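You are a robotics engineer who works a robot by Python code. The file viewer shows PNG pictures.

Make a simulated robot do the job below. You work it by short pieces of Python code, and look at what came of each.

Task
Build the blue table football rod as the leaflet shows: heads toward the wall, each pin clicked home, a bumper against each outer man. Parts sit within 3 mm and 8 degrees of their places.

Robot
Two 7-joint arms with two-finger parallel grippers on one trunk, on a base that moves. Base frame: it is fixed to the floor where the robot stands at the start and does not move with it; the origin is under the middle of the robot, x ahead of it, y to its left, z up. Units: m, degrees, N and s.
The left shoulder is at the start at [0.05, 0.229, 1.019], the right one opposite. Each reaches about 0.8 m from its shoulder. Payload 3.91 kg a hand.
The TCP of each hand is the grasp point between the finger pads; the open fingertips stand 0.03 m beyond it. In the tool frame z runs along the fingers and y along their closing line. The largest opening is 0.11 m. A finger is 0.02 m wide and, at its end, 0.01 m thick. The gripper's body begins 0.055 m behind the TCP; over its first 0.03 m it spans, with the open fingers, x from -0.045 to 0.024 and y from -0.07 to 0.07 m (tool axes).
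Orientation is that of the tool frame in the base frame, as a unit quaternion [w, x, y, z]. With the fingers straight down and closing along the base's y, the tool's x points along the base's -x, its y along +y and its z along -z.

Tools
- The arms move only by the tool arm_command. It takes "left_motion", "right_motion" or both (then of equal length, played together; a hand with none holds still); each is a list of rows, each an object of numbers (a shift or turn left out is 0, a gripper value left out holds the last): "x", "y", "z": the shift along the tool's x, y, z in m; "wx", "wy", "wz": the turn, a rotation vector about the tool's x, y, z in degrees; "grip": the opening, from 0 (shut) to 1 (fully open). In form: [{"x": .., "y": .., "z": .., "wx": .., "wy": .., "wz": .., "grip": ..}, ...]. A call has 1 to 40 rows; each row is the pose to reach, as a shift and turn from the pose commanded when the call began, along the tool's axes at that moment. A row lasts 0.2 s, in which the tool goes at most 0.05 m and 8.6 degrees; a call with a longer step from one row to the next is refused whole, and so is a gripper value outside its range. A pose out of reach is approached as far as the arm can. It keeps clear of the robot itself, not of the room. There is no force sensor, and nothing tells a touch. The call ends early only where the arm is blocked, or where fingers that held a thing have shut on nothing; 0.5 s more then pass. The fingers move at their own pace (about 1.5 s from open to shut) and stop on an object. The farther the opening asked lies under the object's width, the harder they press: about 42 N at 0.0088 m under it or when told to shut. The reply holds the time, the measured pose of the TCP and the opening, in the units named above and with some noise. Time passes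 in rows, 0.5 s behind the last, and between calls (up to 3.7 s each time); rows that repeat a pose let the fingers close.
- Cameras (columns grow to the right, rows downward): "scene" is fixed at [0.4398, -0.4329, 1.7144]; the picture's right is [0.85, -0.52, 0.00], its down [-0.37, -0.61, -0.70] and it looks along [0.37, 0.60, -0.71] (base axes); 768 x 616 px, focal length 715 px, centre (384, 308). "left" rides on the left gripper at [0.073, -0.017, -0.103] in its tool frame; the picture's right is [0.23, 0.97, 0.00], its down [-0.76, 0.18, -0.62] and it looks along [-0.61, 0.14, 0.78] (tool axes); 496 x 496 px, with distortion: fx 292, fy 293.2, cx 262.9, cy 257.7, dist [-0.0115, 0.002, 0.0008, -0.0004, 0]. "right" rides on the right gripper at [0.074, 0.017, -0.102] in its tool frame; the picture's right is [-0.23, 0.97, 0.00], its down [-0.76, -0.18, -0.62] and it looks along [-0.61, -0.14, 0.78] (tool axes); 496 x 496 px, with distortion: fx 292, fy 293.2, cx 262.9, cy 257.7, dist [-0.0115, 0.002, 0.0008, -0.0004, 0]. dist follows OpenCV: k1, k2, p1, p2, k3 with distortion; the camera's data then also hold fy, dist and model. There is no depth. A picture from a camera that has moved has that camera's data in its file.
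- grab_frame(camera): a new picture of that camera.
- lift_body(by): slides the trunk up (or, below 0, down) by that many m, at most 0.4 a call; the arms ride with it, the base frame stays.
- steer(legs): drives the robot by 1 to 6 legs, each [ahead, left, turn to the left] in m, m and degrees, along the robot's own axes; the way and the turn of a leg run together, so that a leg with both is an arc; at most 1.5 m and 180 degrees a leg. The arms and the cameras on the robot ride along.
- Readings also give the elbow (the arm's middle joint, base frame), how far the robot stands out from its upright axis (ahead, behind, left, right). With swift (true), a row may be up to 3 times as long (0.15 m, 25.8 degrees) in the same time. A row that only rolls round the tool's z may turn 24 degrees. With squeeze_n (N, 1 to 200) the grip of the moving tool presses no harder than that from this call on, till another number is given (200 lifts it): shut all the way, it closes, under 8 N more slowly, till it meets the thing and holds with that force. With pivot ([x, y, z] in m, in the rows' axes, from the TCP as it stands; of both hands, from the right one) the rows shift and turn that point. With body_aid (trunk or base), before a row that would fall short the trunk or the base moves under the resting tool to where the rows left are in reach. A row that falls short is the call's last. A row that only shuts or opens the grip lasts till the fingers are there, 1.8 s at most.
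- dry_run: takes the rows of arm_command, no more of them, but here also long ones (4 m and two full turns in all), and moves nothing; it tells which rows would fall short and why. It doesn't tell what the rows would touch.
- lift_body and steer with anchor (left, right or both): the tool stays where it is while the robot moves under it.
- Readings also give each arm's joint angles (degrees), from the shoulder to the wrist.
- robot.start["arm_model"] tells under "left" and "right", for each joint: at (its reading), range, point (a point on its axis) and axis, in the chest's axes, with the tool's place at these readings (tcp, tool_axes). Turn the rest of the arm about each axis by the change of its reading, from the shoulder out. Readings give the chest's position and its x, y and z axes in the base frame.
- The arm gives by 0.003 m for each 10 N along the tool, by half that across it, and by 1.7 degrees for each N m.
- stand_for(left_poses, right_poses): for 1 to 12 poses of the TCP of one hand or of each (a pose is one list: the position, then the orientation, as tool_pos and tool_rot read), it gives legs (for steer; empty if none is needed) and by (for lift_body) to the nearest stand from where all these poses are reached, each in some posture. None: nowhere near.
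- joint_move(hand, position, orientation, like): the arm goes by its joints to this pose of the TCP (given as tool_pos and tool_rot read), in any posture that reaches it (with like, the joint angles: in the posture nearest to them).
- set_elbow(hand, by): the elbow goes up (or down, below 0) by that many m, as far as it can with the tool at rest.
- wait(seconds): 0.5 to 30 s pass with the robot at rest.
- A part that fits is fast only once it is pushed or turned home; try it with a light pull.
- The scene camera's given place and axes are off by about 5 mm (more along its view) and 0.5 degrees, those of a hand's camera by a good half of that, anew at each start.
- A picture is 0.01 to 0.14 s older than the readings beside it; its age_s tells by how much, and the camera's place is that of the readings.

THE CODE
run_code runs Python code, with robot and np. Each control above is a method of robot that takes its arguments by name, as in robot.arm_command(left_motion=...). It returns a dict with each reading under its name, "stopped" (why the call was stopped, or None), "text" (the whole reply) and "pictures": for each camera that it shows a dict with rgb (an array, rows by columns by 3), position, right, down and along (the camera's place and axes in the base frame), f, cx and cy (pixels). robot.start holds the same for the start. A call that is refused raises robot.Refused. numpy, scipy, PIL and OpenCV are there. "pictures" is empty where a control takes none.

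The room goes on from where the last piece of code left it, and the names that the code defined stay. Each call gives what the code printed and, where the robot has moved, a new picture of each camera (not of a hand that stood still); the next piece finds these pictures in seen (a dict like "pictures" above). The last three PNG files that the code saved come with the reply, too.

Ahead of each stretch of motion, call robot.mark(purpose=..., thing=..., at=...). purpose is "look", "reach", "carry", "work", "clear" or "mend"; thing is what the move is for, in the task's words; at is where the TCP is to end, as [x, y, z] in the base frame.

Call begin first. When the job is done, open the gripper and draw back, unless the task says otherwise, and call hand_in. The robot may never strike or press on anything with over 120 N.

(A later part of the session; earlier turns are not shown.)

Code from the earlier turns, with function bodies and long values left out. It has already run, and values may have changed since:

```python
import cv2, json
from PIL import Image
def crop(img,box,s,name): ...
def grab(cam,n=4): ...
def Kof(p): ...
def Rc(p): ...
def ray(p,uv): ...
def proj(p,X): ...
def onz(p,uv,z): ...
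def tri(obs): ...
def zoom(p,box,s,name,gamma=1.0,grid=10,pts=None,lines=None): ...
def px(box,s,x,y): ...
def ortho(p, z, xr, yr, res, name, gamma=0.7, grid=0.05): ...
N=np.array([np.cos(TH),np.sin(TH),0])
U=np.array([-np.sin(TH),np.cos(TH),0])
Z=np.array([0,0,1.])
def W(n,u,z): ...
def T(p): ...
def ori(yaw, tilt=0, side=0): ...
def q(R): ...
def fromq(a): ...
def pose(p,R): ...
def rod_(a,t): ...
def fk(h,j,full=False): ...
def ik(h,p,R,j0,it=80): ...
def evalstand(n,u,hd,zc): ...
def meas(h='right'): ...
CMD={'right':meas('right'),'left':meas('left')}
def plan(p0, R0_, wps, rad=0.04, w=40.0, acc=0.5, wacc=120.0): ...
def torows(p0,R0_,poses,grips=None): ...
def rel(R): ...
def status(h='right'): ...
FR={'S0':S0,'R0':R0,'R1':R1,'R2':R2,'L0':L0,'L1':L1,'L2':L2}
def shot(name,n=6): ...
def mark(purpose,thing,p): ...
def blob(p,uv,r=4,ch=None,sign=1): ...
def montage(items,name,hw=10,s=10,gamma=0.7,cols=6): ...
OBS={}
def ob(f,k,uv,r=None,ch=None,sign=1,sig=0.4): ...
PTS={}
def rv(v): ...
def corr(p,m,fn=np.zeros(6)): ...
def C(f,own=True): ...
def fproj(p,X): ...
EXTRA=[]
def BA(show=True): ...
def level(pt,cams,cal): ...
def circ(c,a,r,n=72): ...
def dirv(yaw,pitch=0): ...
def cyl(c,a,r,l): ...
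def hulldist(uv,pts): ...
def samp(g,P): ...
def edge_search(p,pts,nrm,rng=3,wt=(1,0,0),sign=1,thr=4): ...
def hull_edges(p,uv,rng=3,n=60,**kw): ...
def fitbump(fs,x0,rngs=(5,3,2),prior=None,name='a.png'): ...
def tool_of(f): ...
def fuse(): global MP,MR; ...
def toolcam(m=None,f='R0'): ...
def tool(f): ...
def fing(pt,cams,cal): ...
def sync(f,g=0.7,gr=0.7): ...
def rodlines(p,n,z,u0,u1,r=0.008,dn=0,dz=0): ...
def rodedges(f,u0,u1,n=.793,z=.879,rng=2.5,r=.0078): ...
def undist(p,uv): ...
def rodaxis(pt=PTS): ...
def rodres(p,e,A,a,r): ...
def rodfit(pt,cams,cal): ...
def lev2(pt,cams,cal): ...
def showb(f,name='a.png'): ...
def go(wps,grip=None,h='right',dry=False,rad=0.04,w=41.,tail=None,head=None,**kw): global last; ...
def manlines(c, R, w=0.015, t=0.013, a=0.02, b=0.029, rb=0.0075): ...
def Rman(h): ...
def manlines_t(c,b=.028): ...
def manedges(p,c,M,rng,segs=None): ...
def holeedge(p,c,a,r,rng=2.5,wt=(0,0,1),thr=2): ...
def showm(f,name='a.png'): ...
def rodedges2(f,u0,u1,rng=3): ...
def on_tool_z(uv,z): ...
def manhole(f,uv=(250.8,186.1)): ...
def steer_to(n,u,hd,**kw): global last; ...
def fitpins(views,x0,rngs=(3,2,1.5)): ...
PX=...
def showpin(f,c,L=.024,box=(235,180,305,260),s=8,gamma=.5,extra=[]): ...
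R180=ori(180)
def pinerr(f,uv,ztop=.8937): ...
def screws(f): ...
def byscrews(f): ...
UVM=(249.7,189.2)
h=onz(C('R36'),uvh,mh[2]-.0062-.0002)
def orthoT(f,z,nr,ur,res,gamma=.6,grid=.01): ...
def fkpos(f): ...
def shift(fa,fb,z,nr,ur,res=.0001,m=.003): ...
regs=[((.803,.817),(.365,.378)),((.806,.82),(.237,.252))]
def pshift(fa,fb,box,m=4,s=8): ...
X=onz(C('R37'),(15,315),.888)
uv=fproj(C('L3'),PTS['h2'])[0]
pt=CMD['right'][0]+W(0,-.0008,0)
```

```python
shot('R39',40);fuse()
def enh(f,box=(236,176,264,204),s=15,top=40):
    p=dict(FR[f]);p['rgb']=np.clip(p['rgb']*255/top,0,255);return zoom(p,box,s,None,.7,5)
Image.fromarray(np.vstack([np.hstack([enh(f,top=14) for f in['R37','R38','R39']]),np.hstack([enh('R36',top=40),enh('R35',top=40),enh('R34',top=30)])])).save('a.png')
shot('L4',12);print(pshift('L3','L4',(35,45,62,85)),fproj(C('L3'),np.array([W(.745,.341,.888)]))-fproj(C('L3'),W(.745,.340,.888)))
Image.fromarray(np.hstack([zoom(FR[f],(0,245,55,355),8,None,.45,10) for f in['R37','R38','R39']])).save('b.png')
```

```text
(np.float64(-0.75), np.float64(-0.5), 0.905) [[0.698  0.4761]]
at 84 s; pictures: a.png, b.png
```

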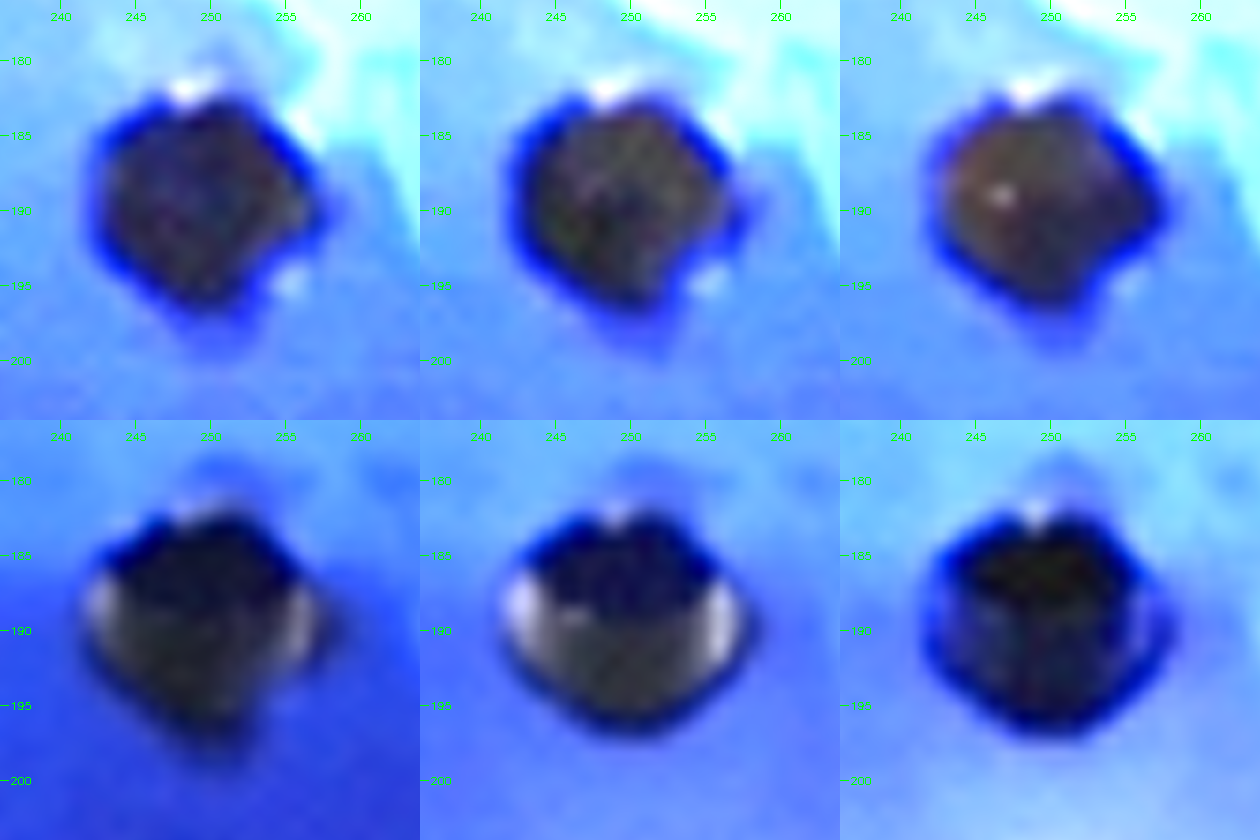

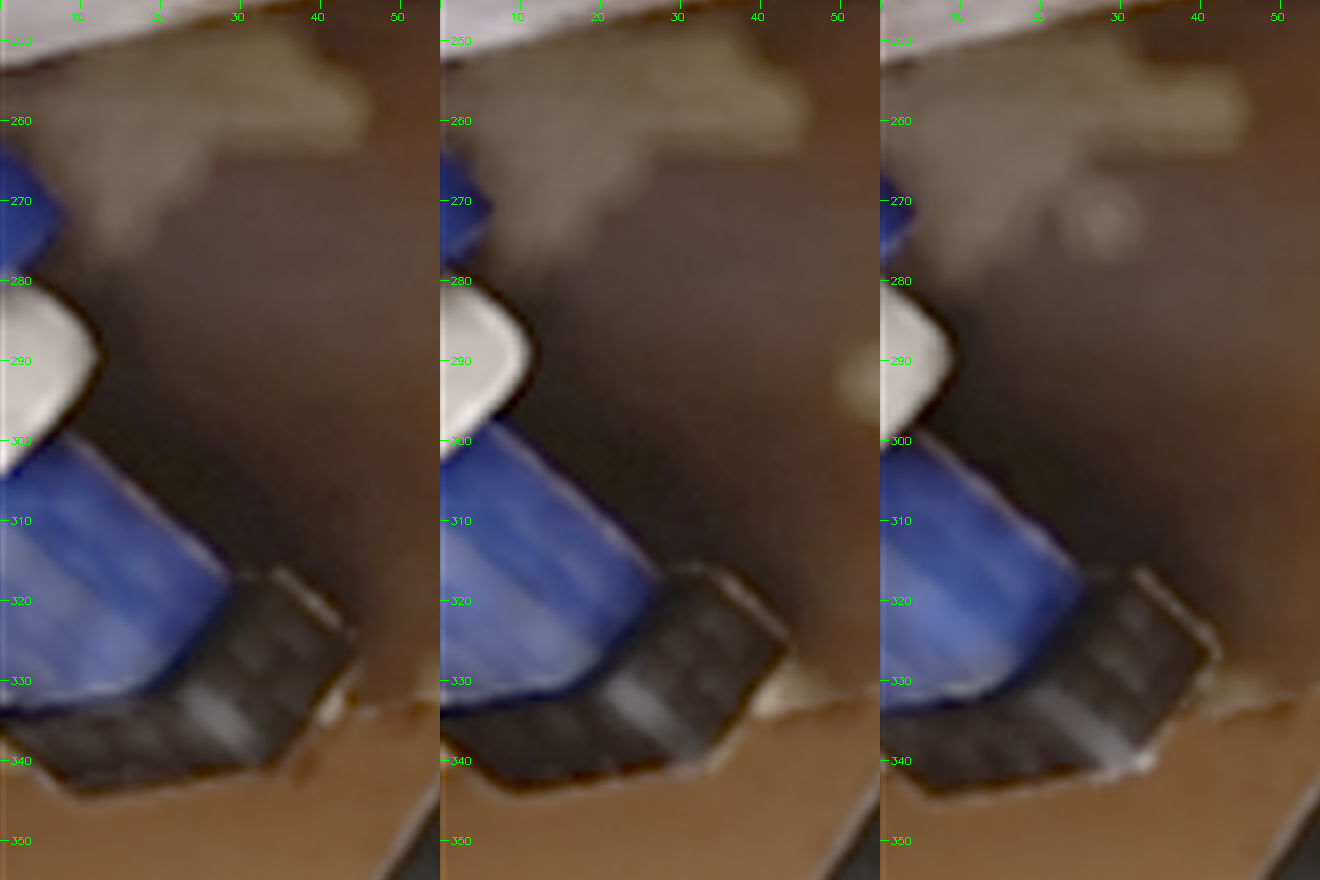

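```python
p0,Rr=CMD['right'];mark('clear','second blue man',p0+.05*Z)
go([],head=0.36)
shot('R40',16);fuse()
pt=W(PX[2],PX[3]-.0005,.928)
mark('reach','second pin',W(PX[2],PX[3],.9098))
go([(p0+.06*Z,Rr,0.12,.022),(W(.82,.12,.975),ori(180),0.22,0.08),(pt+W(-.015,.015,.03),R180,0.2,.03),(pt,R180,0.1)],grip=lambda p:0.28 if p[2]>.955 else None)
shot('R41');fuse();print(T(tool('R41')[0]),rel(tool('R41')[1]))
p,R=tool('R41');PC=R.inv().apply(W(PX[2],PX[3],.887)-p);print(PC)
Image.fromarray(np.hstack([showpin('R41',PC,box=(230,165,300,235),s=8),zoom(R40,(215,150,285,220),8,None,.4,10)])).save('a.png')
shot('L5',12);print(pshift('L4','L5',(35,45,62,80)))
```

```text
1 rows
t 84.4 stopped None | tcp [0.7681 0.3383 0.9017] (np.float64(179.23), array([-0.13, -0.1 ])) meas-cmd mm [ 0.3 -0.8 -0.4] deg [-0.1   0.13 -0.37] gap 0.039 
  j [97.0, 32.2, -111.6, 106.4, -89.0, 71.3, 98.6] chest [0.2803, 0.3214, 1.1614]
18 rows
t 88.4 stopped None | tcp [ 1.0065 -0.1028  0.927 ] (np.float64(179.92), array([-0.13, -0.1 ])) meas-cmd mm [-1.7 -1.8 -1. ] deg [-0.1   0.13 -0.08] gap 0.0311 
  j [98.9, 69.4, -114.1, 55.2, -78.4, 79.1, 9.1] chest [0.2802, 0.3223, 1.1594]
[ 1.0068 -0.1022  0.9269] (np.float64(179.95), array([-0.06, -0.12]))
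[ 0.0016 -0.0017  0.0399]
(np.float64(-0.375), np.float64(0.0), 0.866)
at 88 s; pictures: scene, right, a.png
```

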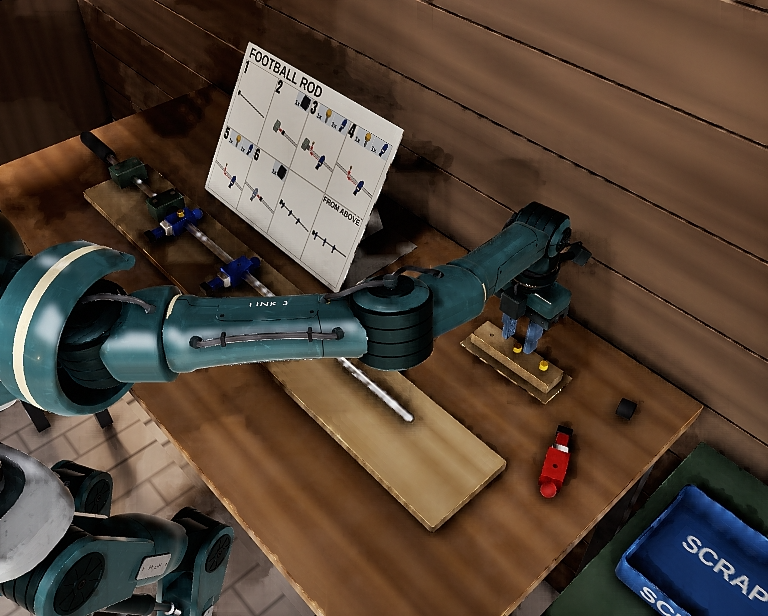

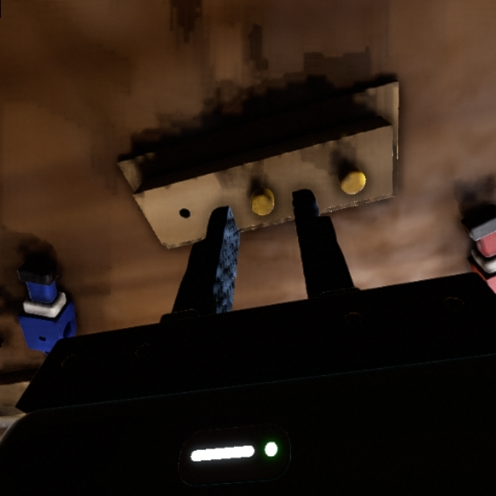

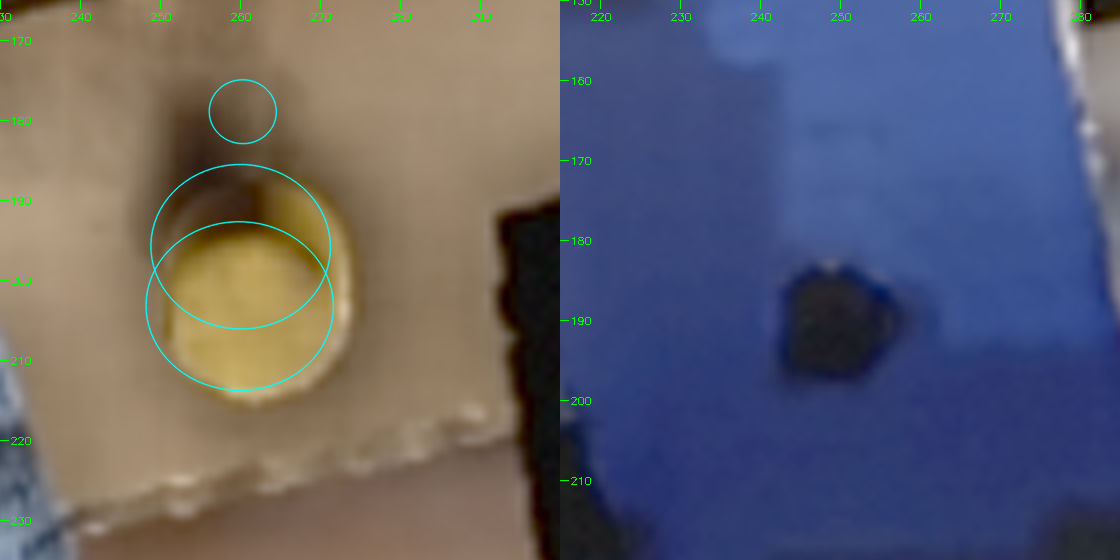

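```python
c=on_tool_z((262,204.6),.0399);print(c)
p0=CMD['right'][0];pg=p0+R180.apply([c[0],c[1],.0171])
mark('reach','second pin',pg)
go([(pg,R180,0.06)],tail=0.0)
shot('R42',10);fuse();print(T(tool('R42')[0]),fkpos('R42'),fkpos('R24'))
zt=tool('R42')[0][2]-.887
Image.fromarray(np.hstack([showpin(f,[0,0,zt],box=(240,180,295,245),gamma=.45) for f in['R42','R24']])).save('a.png')
```

```text
[ 0.0006 -0.0008  0.0399]
4 rows
t 90.1 stopped None | tcp [ 1.0104 -0.1013  0.911 ] (np.float64(179.92), array([-0.01, -0.11])) meas-cmd mm [ 1.5 -1.   0.1] deg [-0.11  0.01 -0.08] gap 0.0104 
  j [96.2, 68.5, -114.0, 54.1, -77.4, 76.8, 8.8] chest [0.2801, 0.3222, 1.1594]
[ 1.0098 -0.1013  0.911 ] [ 1.009  -0.1001  0.9107] [ 1.0072 -0.051   0.9094]
at 90 s; pictures: scene, right, a.png
```

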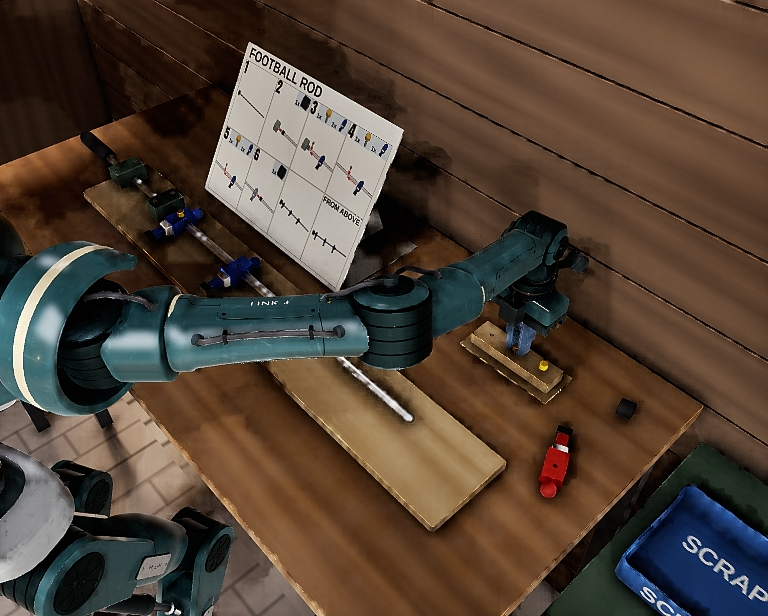

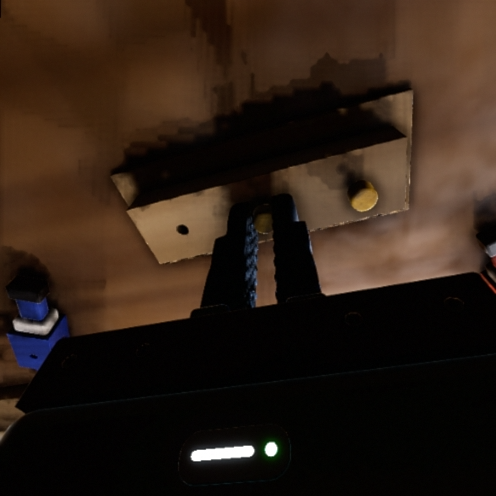

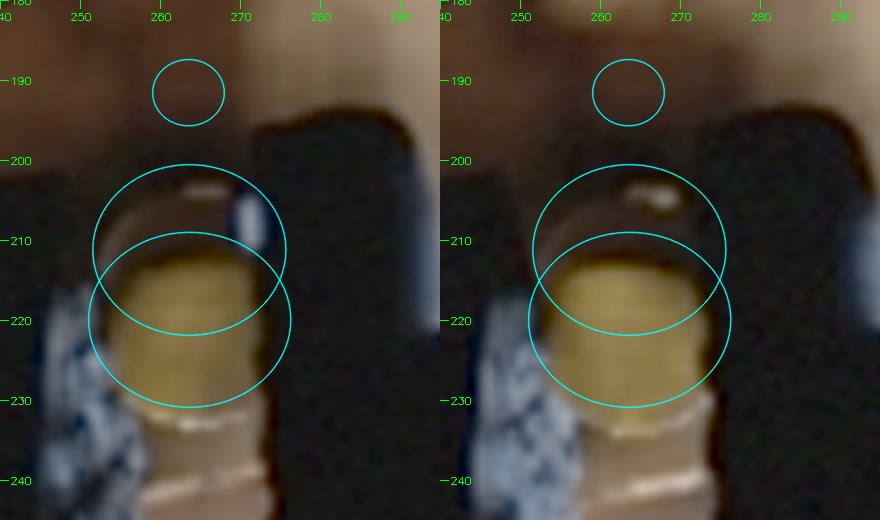

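```python
PC=on_tool_z((264.2,222.2),.024);print(PC);PT=np.array([PC[0],.0002,.0554])
p0=CMD['right'][0]
pt=W(.7927,.3401,.8995)-R180.apply(PT)
mark('carry','second pin',pt)
go([(p0+.055*Z,R180,0.08,.022),(W(.83,.10,.98),R180,0.22,0.08),(pt+.026*Z,R180,0.22,.02),(pt,R180,0.05)])
shot('R43',16);fuse();print(T(tool('R43')[0]),rel(tool('R43')[1]),fkpos('R43'))
zoom(R43,(225,150,310,245),11,'b.png',.45,10,pts=fproj(toolcam(),np.array([PT,PT+.005*Z])))
```

```text
[-0.0013 -0.      0.024 ]
19 rows
t 94.3 stopped None | tcp [0.796  0.3397 0.9531] (np.float64(179.92), array([-0.14, -0.22])) meas-cmd mm [ 2.  -0.6 -1.8] deg [-0.22  0.14 -0.08] gap 0.0104 
  j [103.1, 32.9, -109.3, 102.6, -81.6, 76.2, 91.9] chest [0.2802, 0.3223, 1.1593]
[0.7953 0.3397 0.9534] (np.float64(179.9), array([-0.09, -0.23])) [0.7942 0.3412 0.9542]
at 94 s; pictures: scene, right, b.png
```

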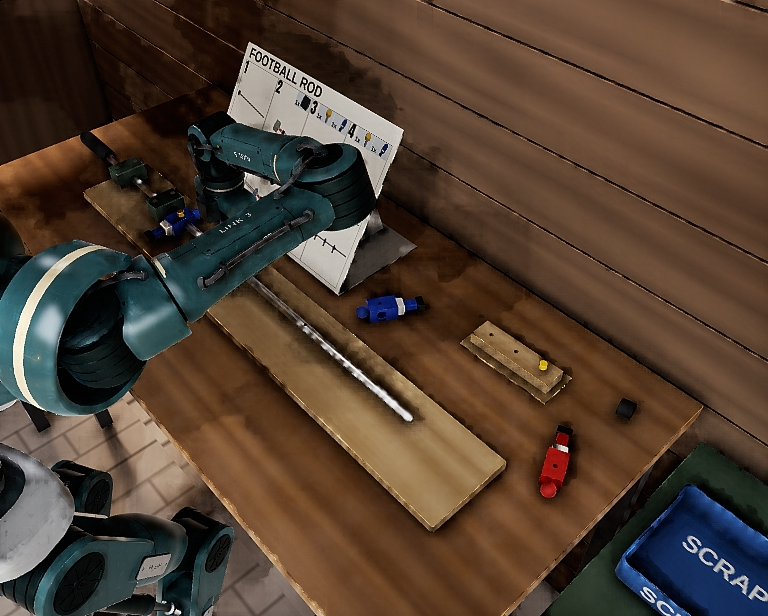

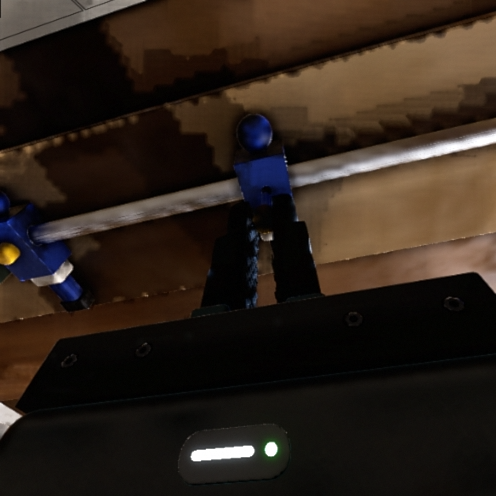

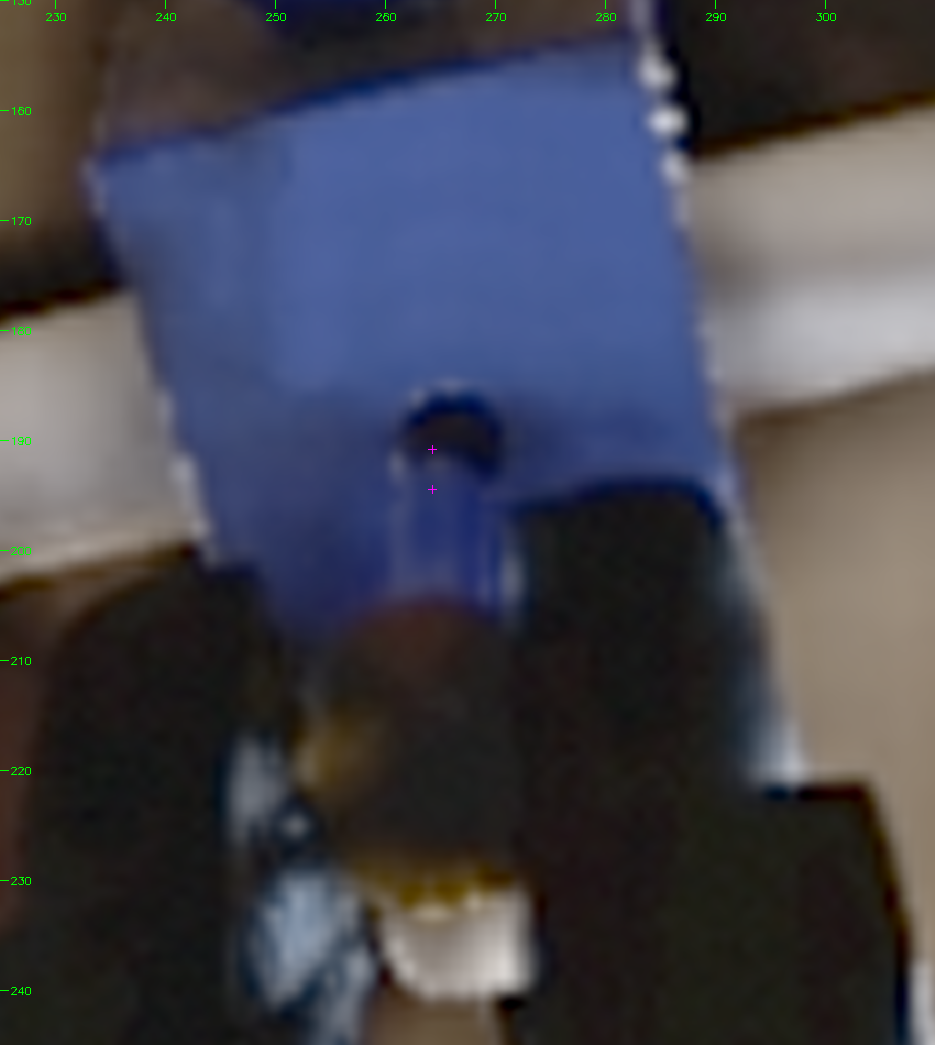

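```python
PT=on_tool_z((264.7,194.5),.0554);e=pinerr('R43',(266,190.6))
p0=CMD['right'][0]
pt=p0+W(0,-.0002,-.017)
mark('work','second pin',pt)
go([(p0+W(0,-.0003,-.003),R180,0.015,0),(pt,R180,0.018)])
shot('R44',12);fuse();print(T(tool('R44')[0]),fkpos('R44'))
Image.fromarray(np.hstack([zoom(FR[f],(225,150,295,245),9,None,.4,10,pts=fproj(toolcam(),np.array([PT,PC]))) for f in['R43','R44']])).save('b.png')
```

```text
tip [0.7939 0.339  0.898 ] hole [0.7942 0.3381 0.8937] need mm [ 0.25 -0.92 -4.32]
6 rows
t 95.8 stopped None | tcp [0.794  0.3402 0.9393] (np.float64(179.92), array([-0.01, -0.11])) meas-cmd mm [-0.   0.1  1.4] deg [-0.11  0.01 -0.08] gap 0.0104 
  j [101.5, 32.6, -110.1, 102.4, -83.2, 74.8, 92.2] chest [0.28, 0.3222, 1.1593]
[0.7936 0.3403 0.9392] [0.7938 0.3413 0.939 ]
at 96 s; pictures: scene, right, b.png
```

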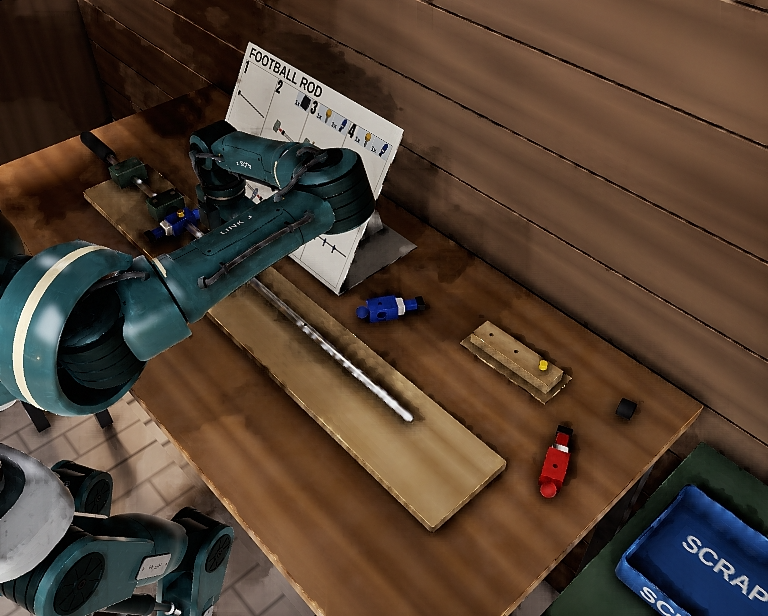

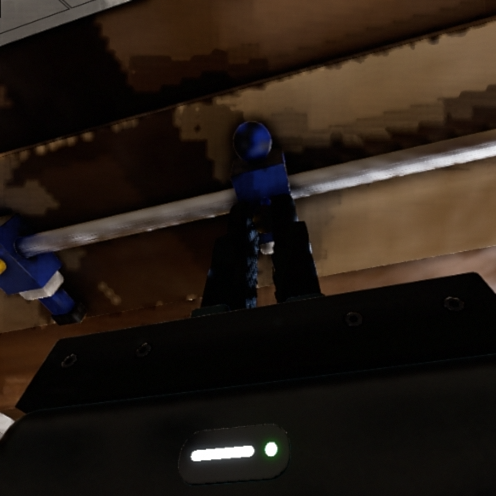

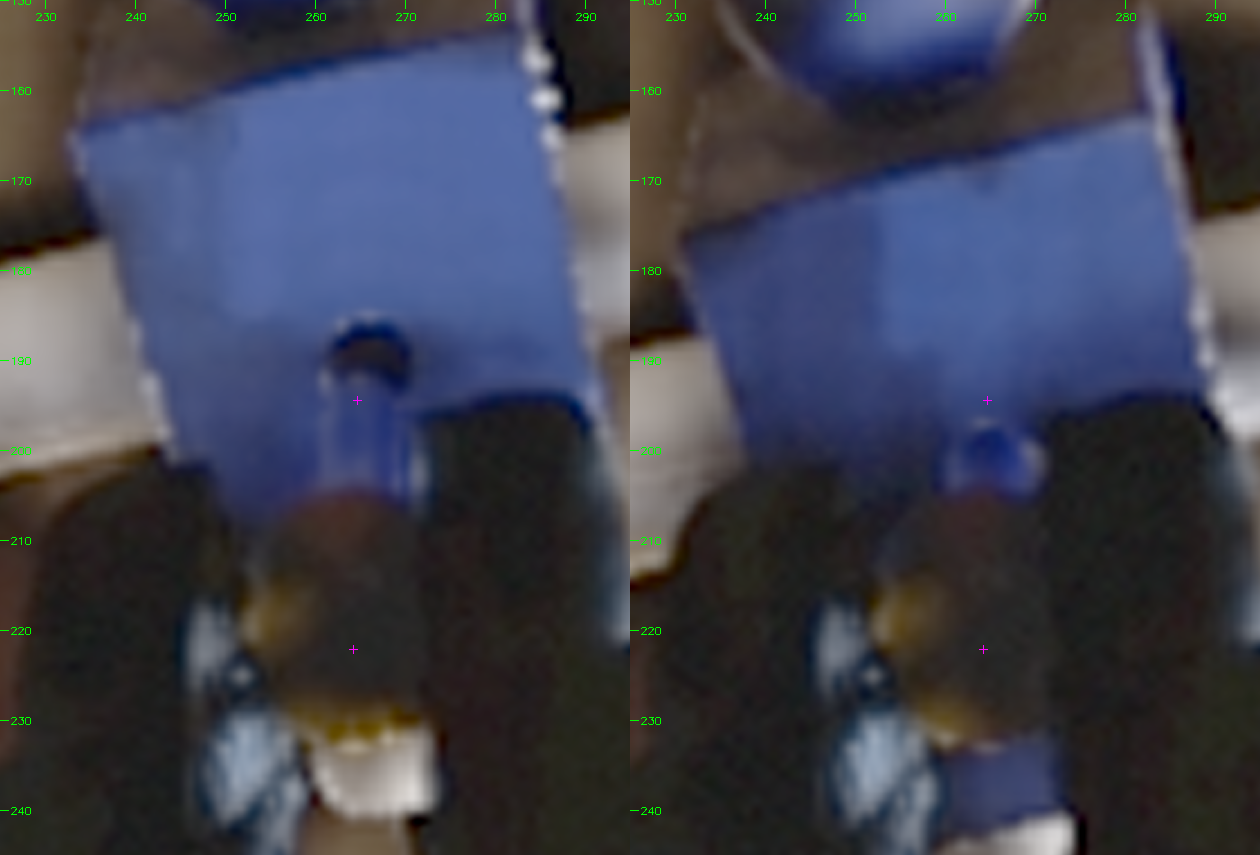

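```python
pt=CMD['right'][0].copy();pt[2]=.9305
mark('work','second pin',pt)
go([(pt,R180,0.018)])
if meas()[0][2]-pt[2]<0.0025:
    pt=pt.copy();pt[2]=.9185
    mark('work','second pin',pt)
    go([(pt,R180,0.02)])
shot('R45',12);fuse();print(T(tool('R45')[0]),fkpos('R45'),fkpos('R29'))
Image.fromarray(np.hstack([zoom(FR[f],(225,150,295,245),9,None,.4,10,pts=fproj(toolcam(),np.array([PT,PC]))) for f in['R29','R45']])).save('b.png')
```

```text
3 rows
t 96.6 stopped None | tcp [0.7946 0.3401 0.9343] (np.float64(179.92), array([ 0.1 , -0.13])) meas-cmd mm [ 0.7 -0.   3.8] deg [-0.13 -0.1  -0.08] gap 0.0104 
  j [100.9, 32.5, -110.3, 102.2, -83.8, 74.3, 92.3] chest [0.2794, 0.322, 1.1591]
[0.7943 0.3406 0.9346] [0.7939 0.3416 0.934 ] [0.7934 0.5261 0.9248]
at 97 s; pictures: scene, right, b.png
```

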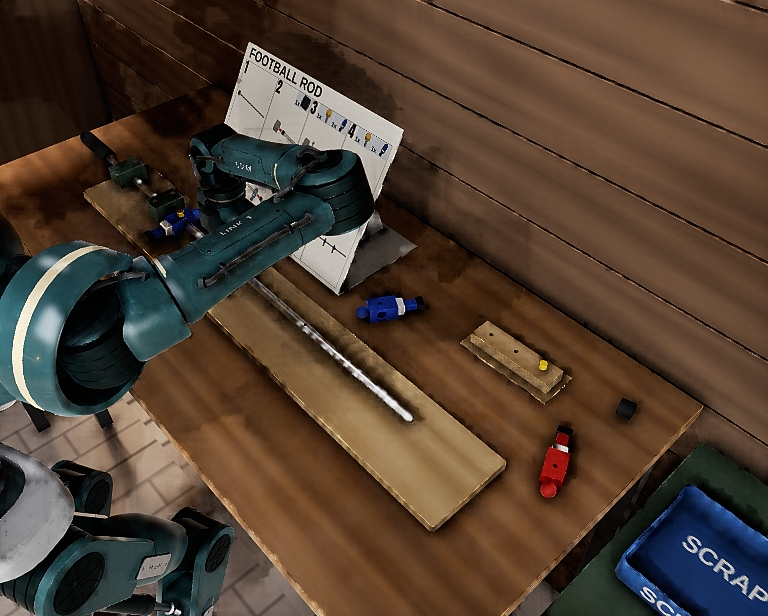

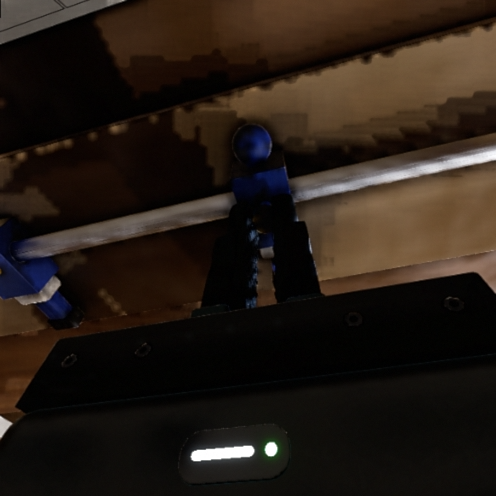

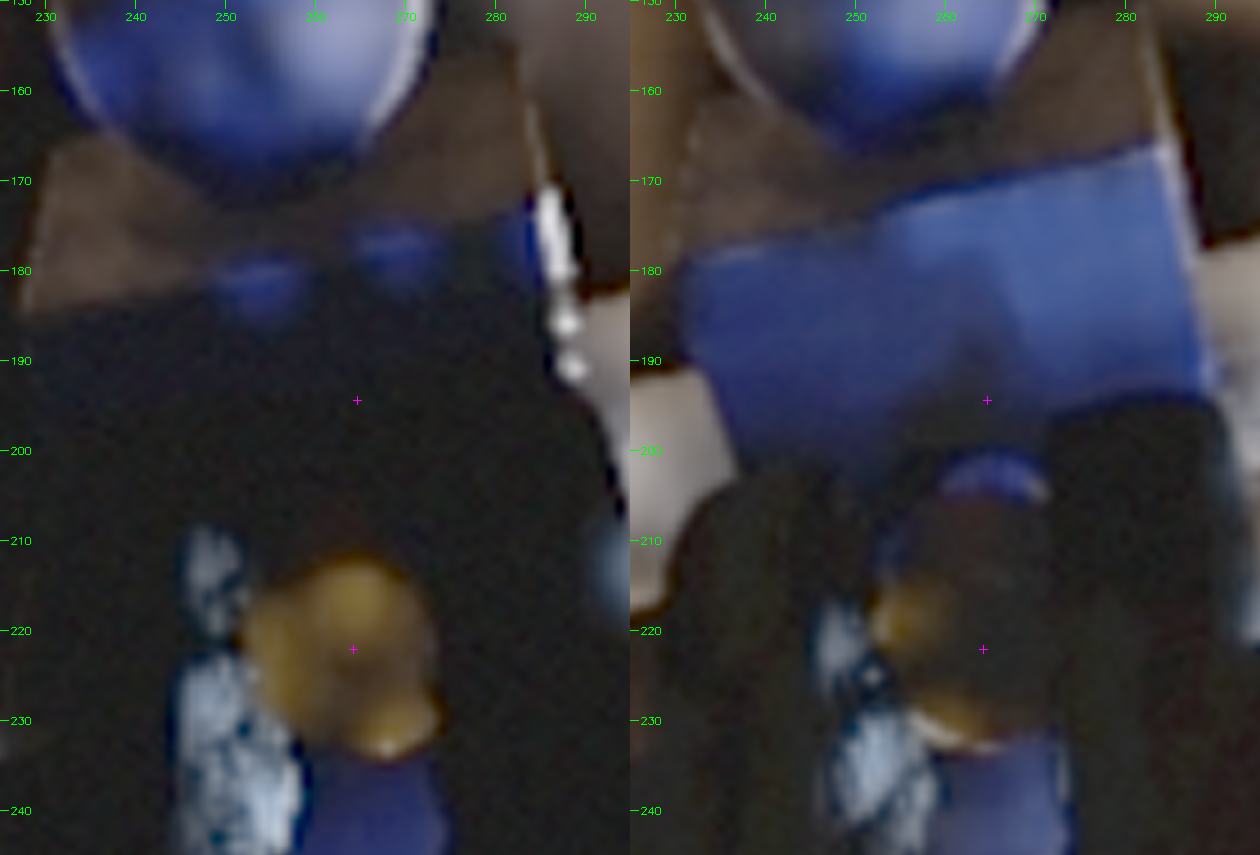

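```python
p0=CMD['right'][0];pt=p0+W(-.001,.0006,0);pt[2]=.9187
mark('work','second pin',pt)
go([(p0+W(-.001,.0006,-.002),R180,0.015,0),(pt,R180,0.018)])
shot('R46',12);fuse();print(T(tool('R46')[0]),fkpos('R46'),fkpos('R29'))
Image.fromarray(np.hstack([zoom(FR[f],(225,150,295,245),9,None,.4,10,pts=fproj(toolcam(),np.array([PT,PC]))) for f in['R29','R46']])).save('b.png')
```

```text
4 rows
t 97.6 stopped None | tcp [0.7944 0.3405 0.9253] (np.float64(179.92), array([ 0.22, -0.14])) meas-cmd mm [ 1.5 -0.2  6.6] deg [-0.14 -0.22 -0.08] gap 0.0104 
  j [100.0, 32.3, -110.7, 102.0, -84.8, 73.6, 92.6] chest [0.279, 0.3216, 1.1592]
[0.7941 0.3405 0.9259] [0.7938 0.3414 0.9261] [0.7934 0.5261 0.9248]
at 98 s; pictures: scene, right, b.png
```

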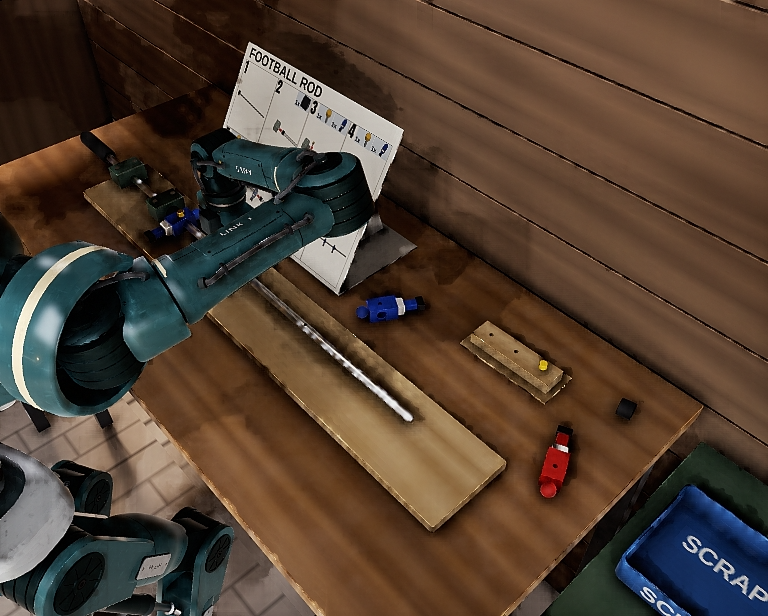

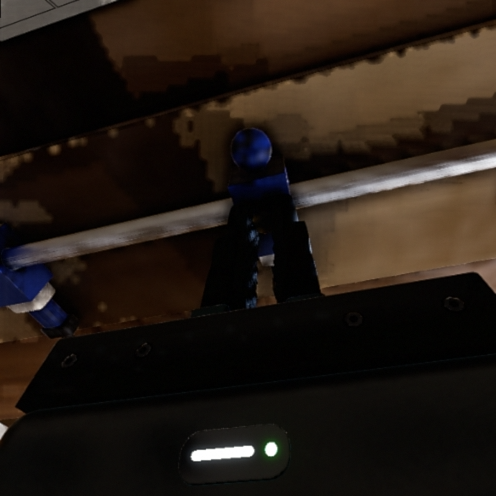

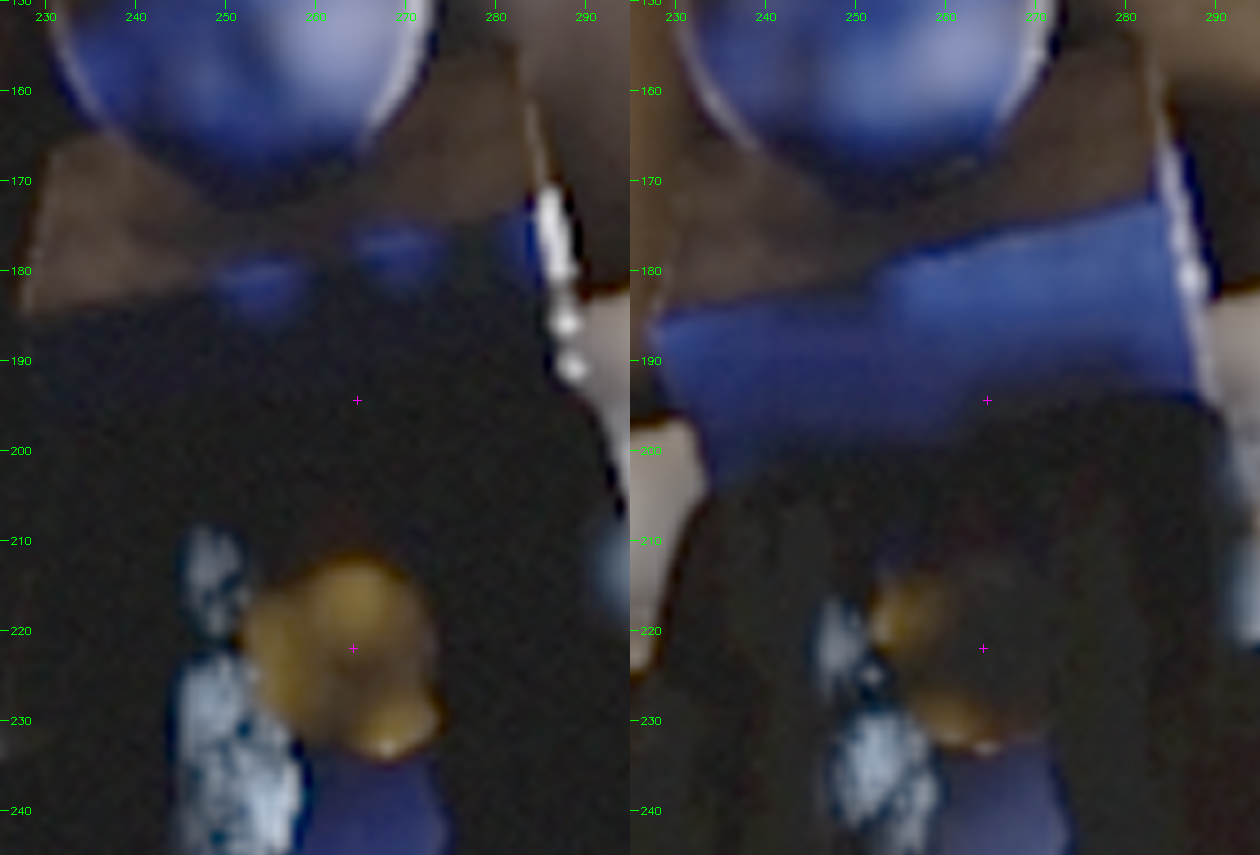

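```python
pt=CMD['right'][0]+W(.0004,0,0);pt[2]=.9302
mark('work','second pin',pt)
go([(pt,R180,0.025)])
shot('R47',12);fuse();print(T(tool('R47')[0]),fkpos('R47'),pshift('R46','R47',(228,125,290,192)),pshift('R46','R47',(5,270,75,340)),pshift('R46','R47',(252,212,272,238)))
Image.fromarray(np.hstack([zoom(FR[f],(225,150,295,245),9,None,.4,10,pts=fproj(toolcam(),np.array([PT,PC]))) for f in['R46','R47']])).save('b.png')
```

```text
3 rows
t 98.5 stopped None | tcp [0.7946 0.3404 0.9254] (np.float64(179.92), array([-0.02, -0.23])) meas-cmd mm [ 1.2 -0.3 -4.8] deg [-0.23  0.02 -0.08] gap 0.0104 
  j [100.2, 32.5, -110.5, 102.3, -84.6, 73.8, 92.6] chest [0.2804, 0.3225, 1.1582]
[0.7941 0.3407 0.9259] [0.7939 0.3415 0.9263] (np.float64(-0.125), np.float64(0.125), 0.972) (np.float64(0.0), np.float64(-0.375), 0.975) (np.float64(0.0), np.float64(0.0), 0.992)
at 99 s; pictures: scene, b.png
```

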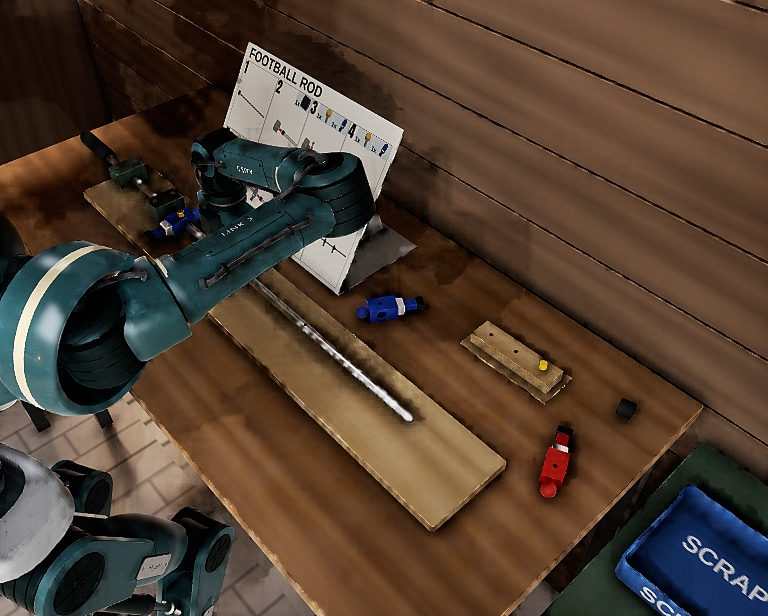

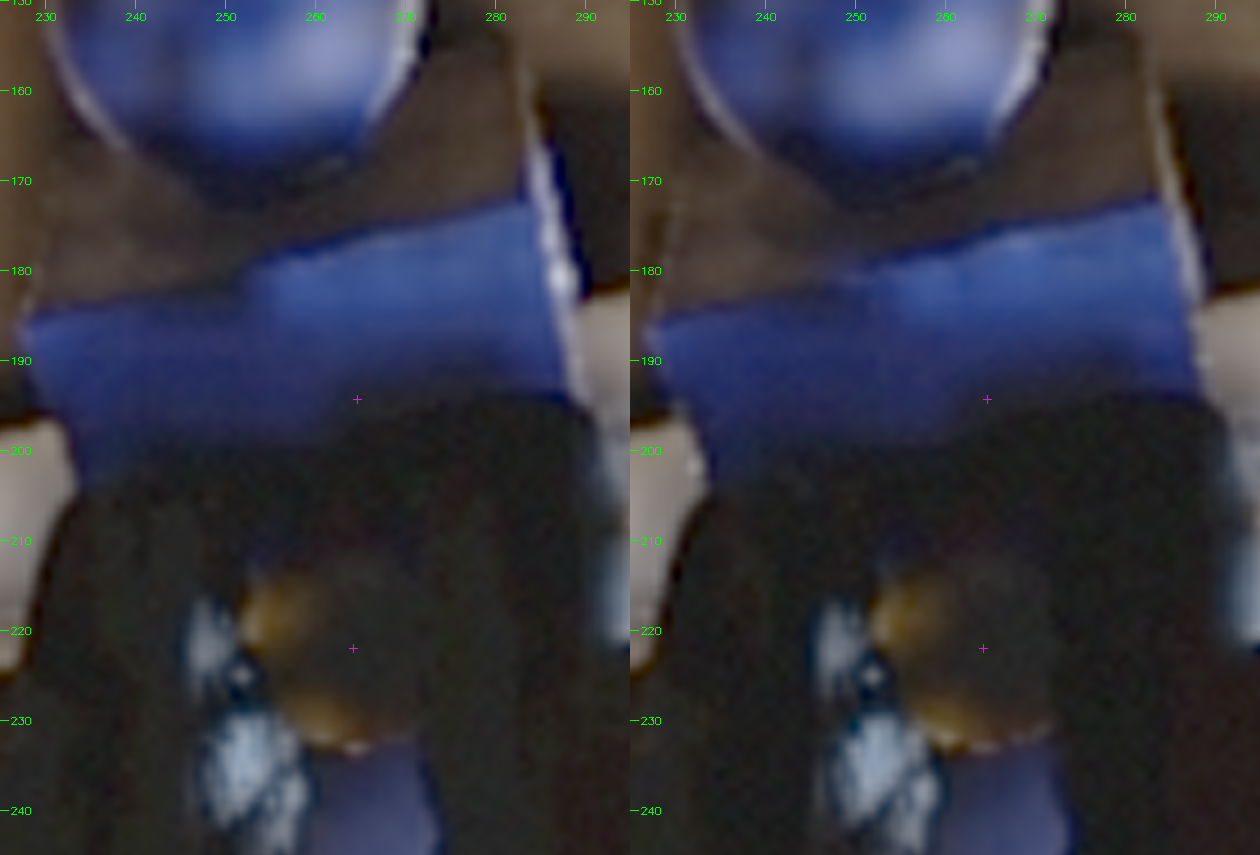

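```python
for k in [('S0','hdB'),('R25','hdB'),('R22','hdB')]: OBS.pop(k)
print(ob('R41','mC',(42,339),7,2),ob('R42','mC',(34,356),7,2))
ob('R32','mB',(254.6,159.7));ob('R22','lf2',(55,323),sig=1.5);ob('R25','lf2',(56,315),sig=1.5)
EXTRA.append(lambda pt,cams,cal:[(pt['mC'][2]-pt['mA'][2])/3e-4])
BA(['mC','hdC','lf2','h2','h3','_rod','mA'])
d=T(PTS['hdC']-PTS['mC']);hC=np.degrees(np.arctan2(d[1],d[0]));print(hC)
def box(p,R,xr,yr,zr):
    L=[[[x,y,z] for x,y in[(xr[0],yr[0]),(xr[1],yr[0]),(xr[1],yr[1]),(xr[0],yr[1]),(xr[0],yr[0])]] for z in zr]
    return [p+R.apply(l) for l in L]
ims=[]
for s,f in[('S1','R12'),('S2','R25')]:
    p,R=tool(f);c=fproj(C(s),p+.07*Z)[0].astype(int)
    ims.append(zoom(FR[s],(c[0]-65,c[1]-70,c[0]+65,c[1]+60),5,None,.6,10,lines=[fproj(C(s),l) for l in box(p,R,(-.024,.024),(-.07,.07),(-.055,-.1))]))
Image.fromarray(np.hstack(ims)).save('a.png')
gC=PTS['mC']-0.026*dirv(hC);gC[2]=0.885;print(T(gC),T(np.vstack(box(gC,ori(hC+180),(-.045,.024),(-.07,.07),(-.055,)))))
ml=manlines(PTS['mC']-.013*Z,Rman(hC),b=.028)
Image.fromarray(np.hstack([zoom(R25,(40,225,150,335),6,None,.5,10,lines=[fproj(C('R25'),l) for l in ml],pts=fproj(C('R25'),PTS['lf2'])),zoom(R9,(386,80,496,190),6,None,.5,10,lines=[fproj(C('R9'),l) for l in ml])])).save('b.png')
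```

```text
(np.float64(41.89), np.float64(338.11)) (np.float64(33.27), np.float64(356.09))
cost 226.8 dof 854
S [ 1.8 -3.2  7.2] [ 0.3   0.16 -0.11] sd [2.1 3.  1.8] [0.15 0.1  0.09]
R [-0.7 -0.5 -4.6] [ 0.02 -0.08  0.15] sd [0.2 0.4 0.6] [0.1  0.07 0.05]
L [-1.1  1.9 -0.5] [-0.3  -0.12 -0.14] sd [1.9 2.  2.1] [0.22 0.21 0.2 ]
h2 [0.793  0.3402 0.888 ] [0.2 0.3 0.7] {}
h3 [0.7932 0.1552 0.8882] [0.2 0.3 0.7] {}
mA [ 0.6423 -0.1061  0.8762] [0.3 0.3 0.7] {}
hdC [0.8942 0.1344 0.8631] [0.7 0.5 1.1] {'R12': [-0.9, 0.2]}
lf2 [0.8975 0.2003 0.8523] [1.  1.1 1.4] {'S0': [-0.2, -0.8], 'R25': [2.7, -0.8]}
mC [0.9205 0.1191 0.876 ] [0.5 0.5 0.7] {}
_rod [0.7931 0.8813 0.0068] [0.2 0.7 0. ]
149.83689762842084
[0.943 0.106 0.885] [[0.9468 0.0229 0.94  ]
 [0.8871 0.0576 0.94  ]
 [0.9574 0.1786 0.94  ]
 [1.0171 0.1439 0.94  ]
 [0.9468 0.0229 0.94  ]]
at 99 s; pictures: a.png, b.png
```

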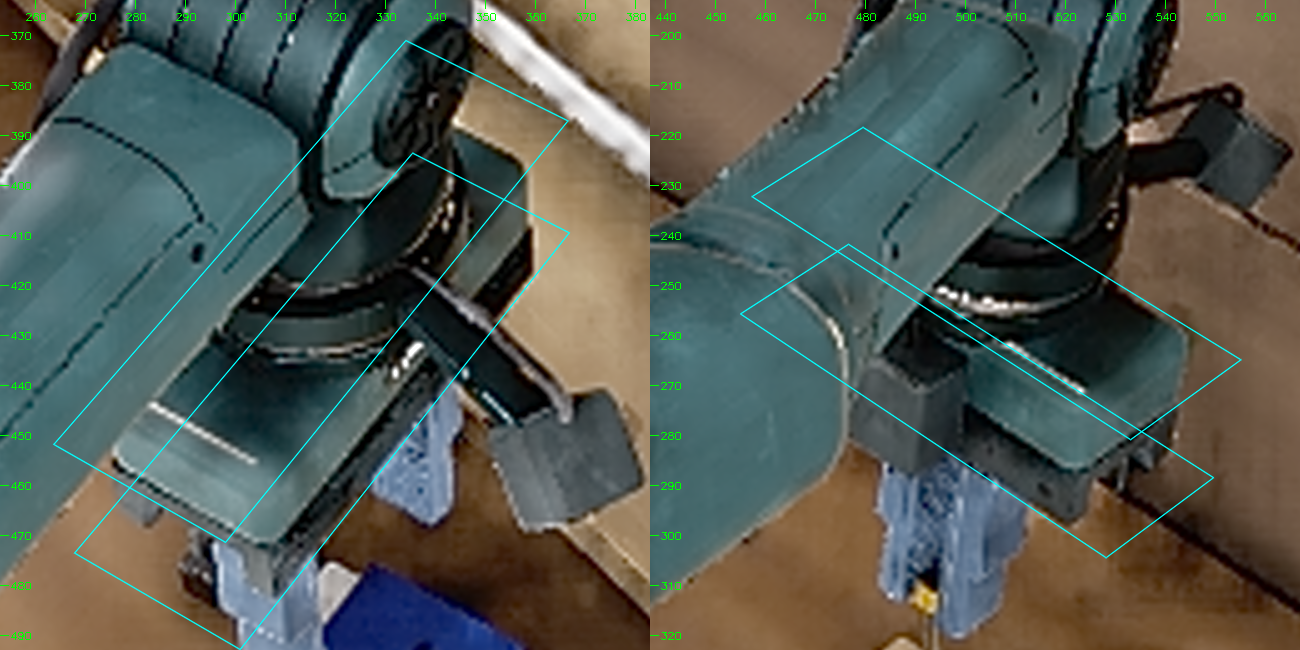

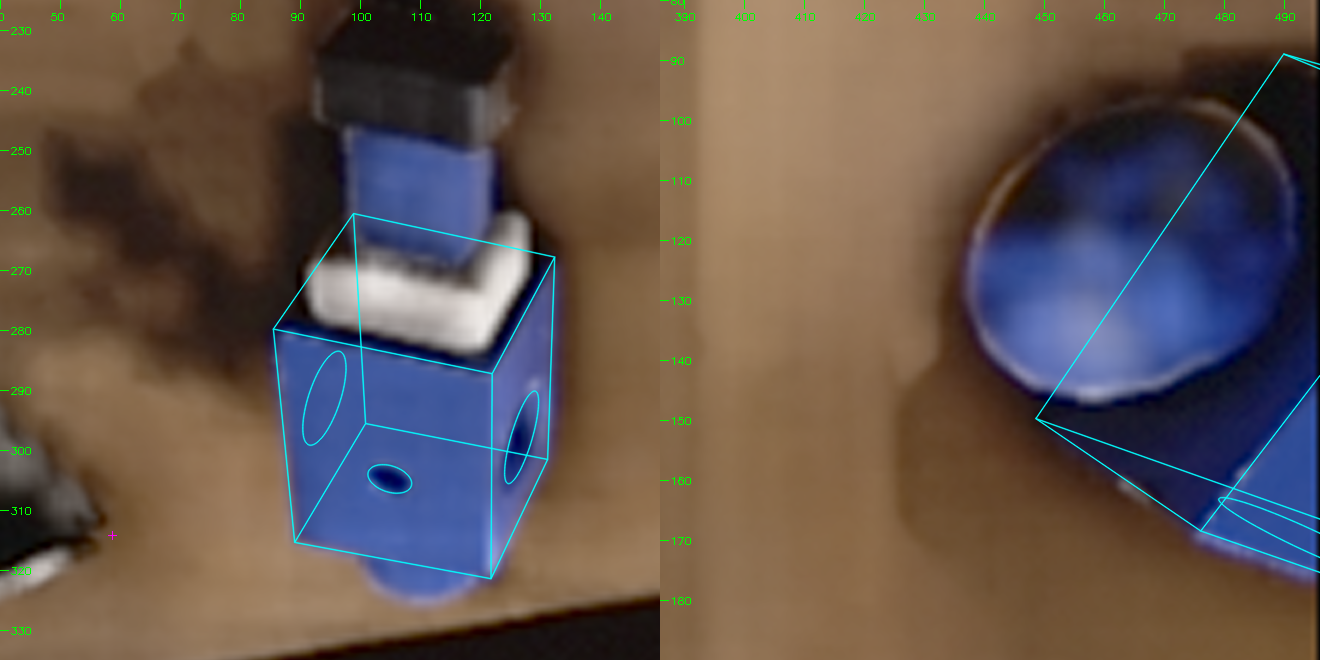

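```python
p0=CMD['right'][0]
mark('clear','second pin',p0+.03*Z)
go([],head=0.25)
shot('R48',8);fuse()
mark('reach','third blue man',gC)
go([(p0+W(0,-.004,.032),ori(182),0.15,.015),(W(.82,.10,.965),ori(290),0.22,0.06),(gC+.036*Z,ori(hC+180),0.2)],grip=lambda p:0.43 if p[2]>.945 else None)
shot('R49');fuse();print(T(tool('R49')[0]),rel(tool('R49')[1]))
Image.fromarray(np.hstack([zoom(FR[f],(220,150,300,260),8,None,.45,10) for f in['R31','R48']])).save('b.png')
zoom(R49,(170,60,350,290),5,'a.png',0.6,10,lines=[fproj(C('R49'),l) for l in ml])
```

```text
1 rows
t 99.2 stopped None | tcp [0.7931 0.3422 0.9302] (np.float64(179.92), array([-0.02, -0.23])) meas-cmd mm [-0.2  1.5  0. ] deg [-0.23  0.02 -0.08] gap 0.0276 
  j [100.4, 32.4, -110.3, 102.3, -84.3, 74.1, 92.6] chest [0.2799, 0.3223, 1.1586]
21 rows
t 103.9 stopped None | tcp [0.9429 0.107  0.9198] (np.float64(-30.33), array([-0.21,  0.08])) meas-cmd mm [-0.1  0.9 -1.2] deg [ 0.08  0.21 -0.16] gap 0.0474 
  j [97.6, 62.8, -110.1, 87.4, -85.6, 77.0, -101.0] chest [0.2809, 0.3216, 1.1622]
[0.9425 0.1064 0.9206] (np.float64(-30.37), array([-0.22,  0.06]))
at 104 s; pictures: scene, right, b.png, a.png
```

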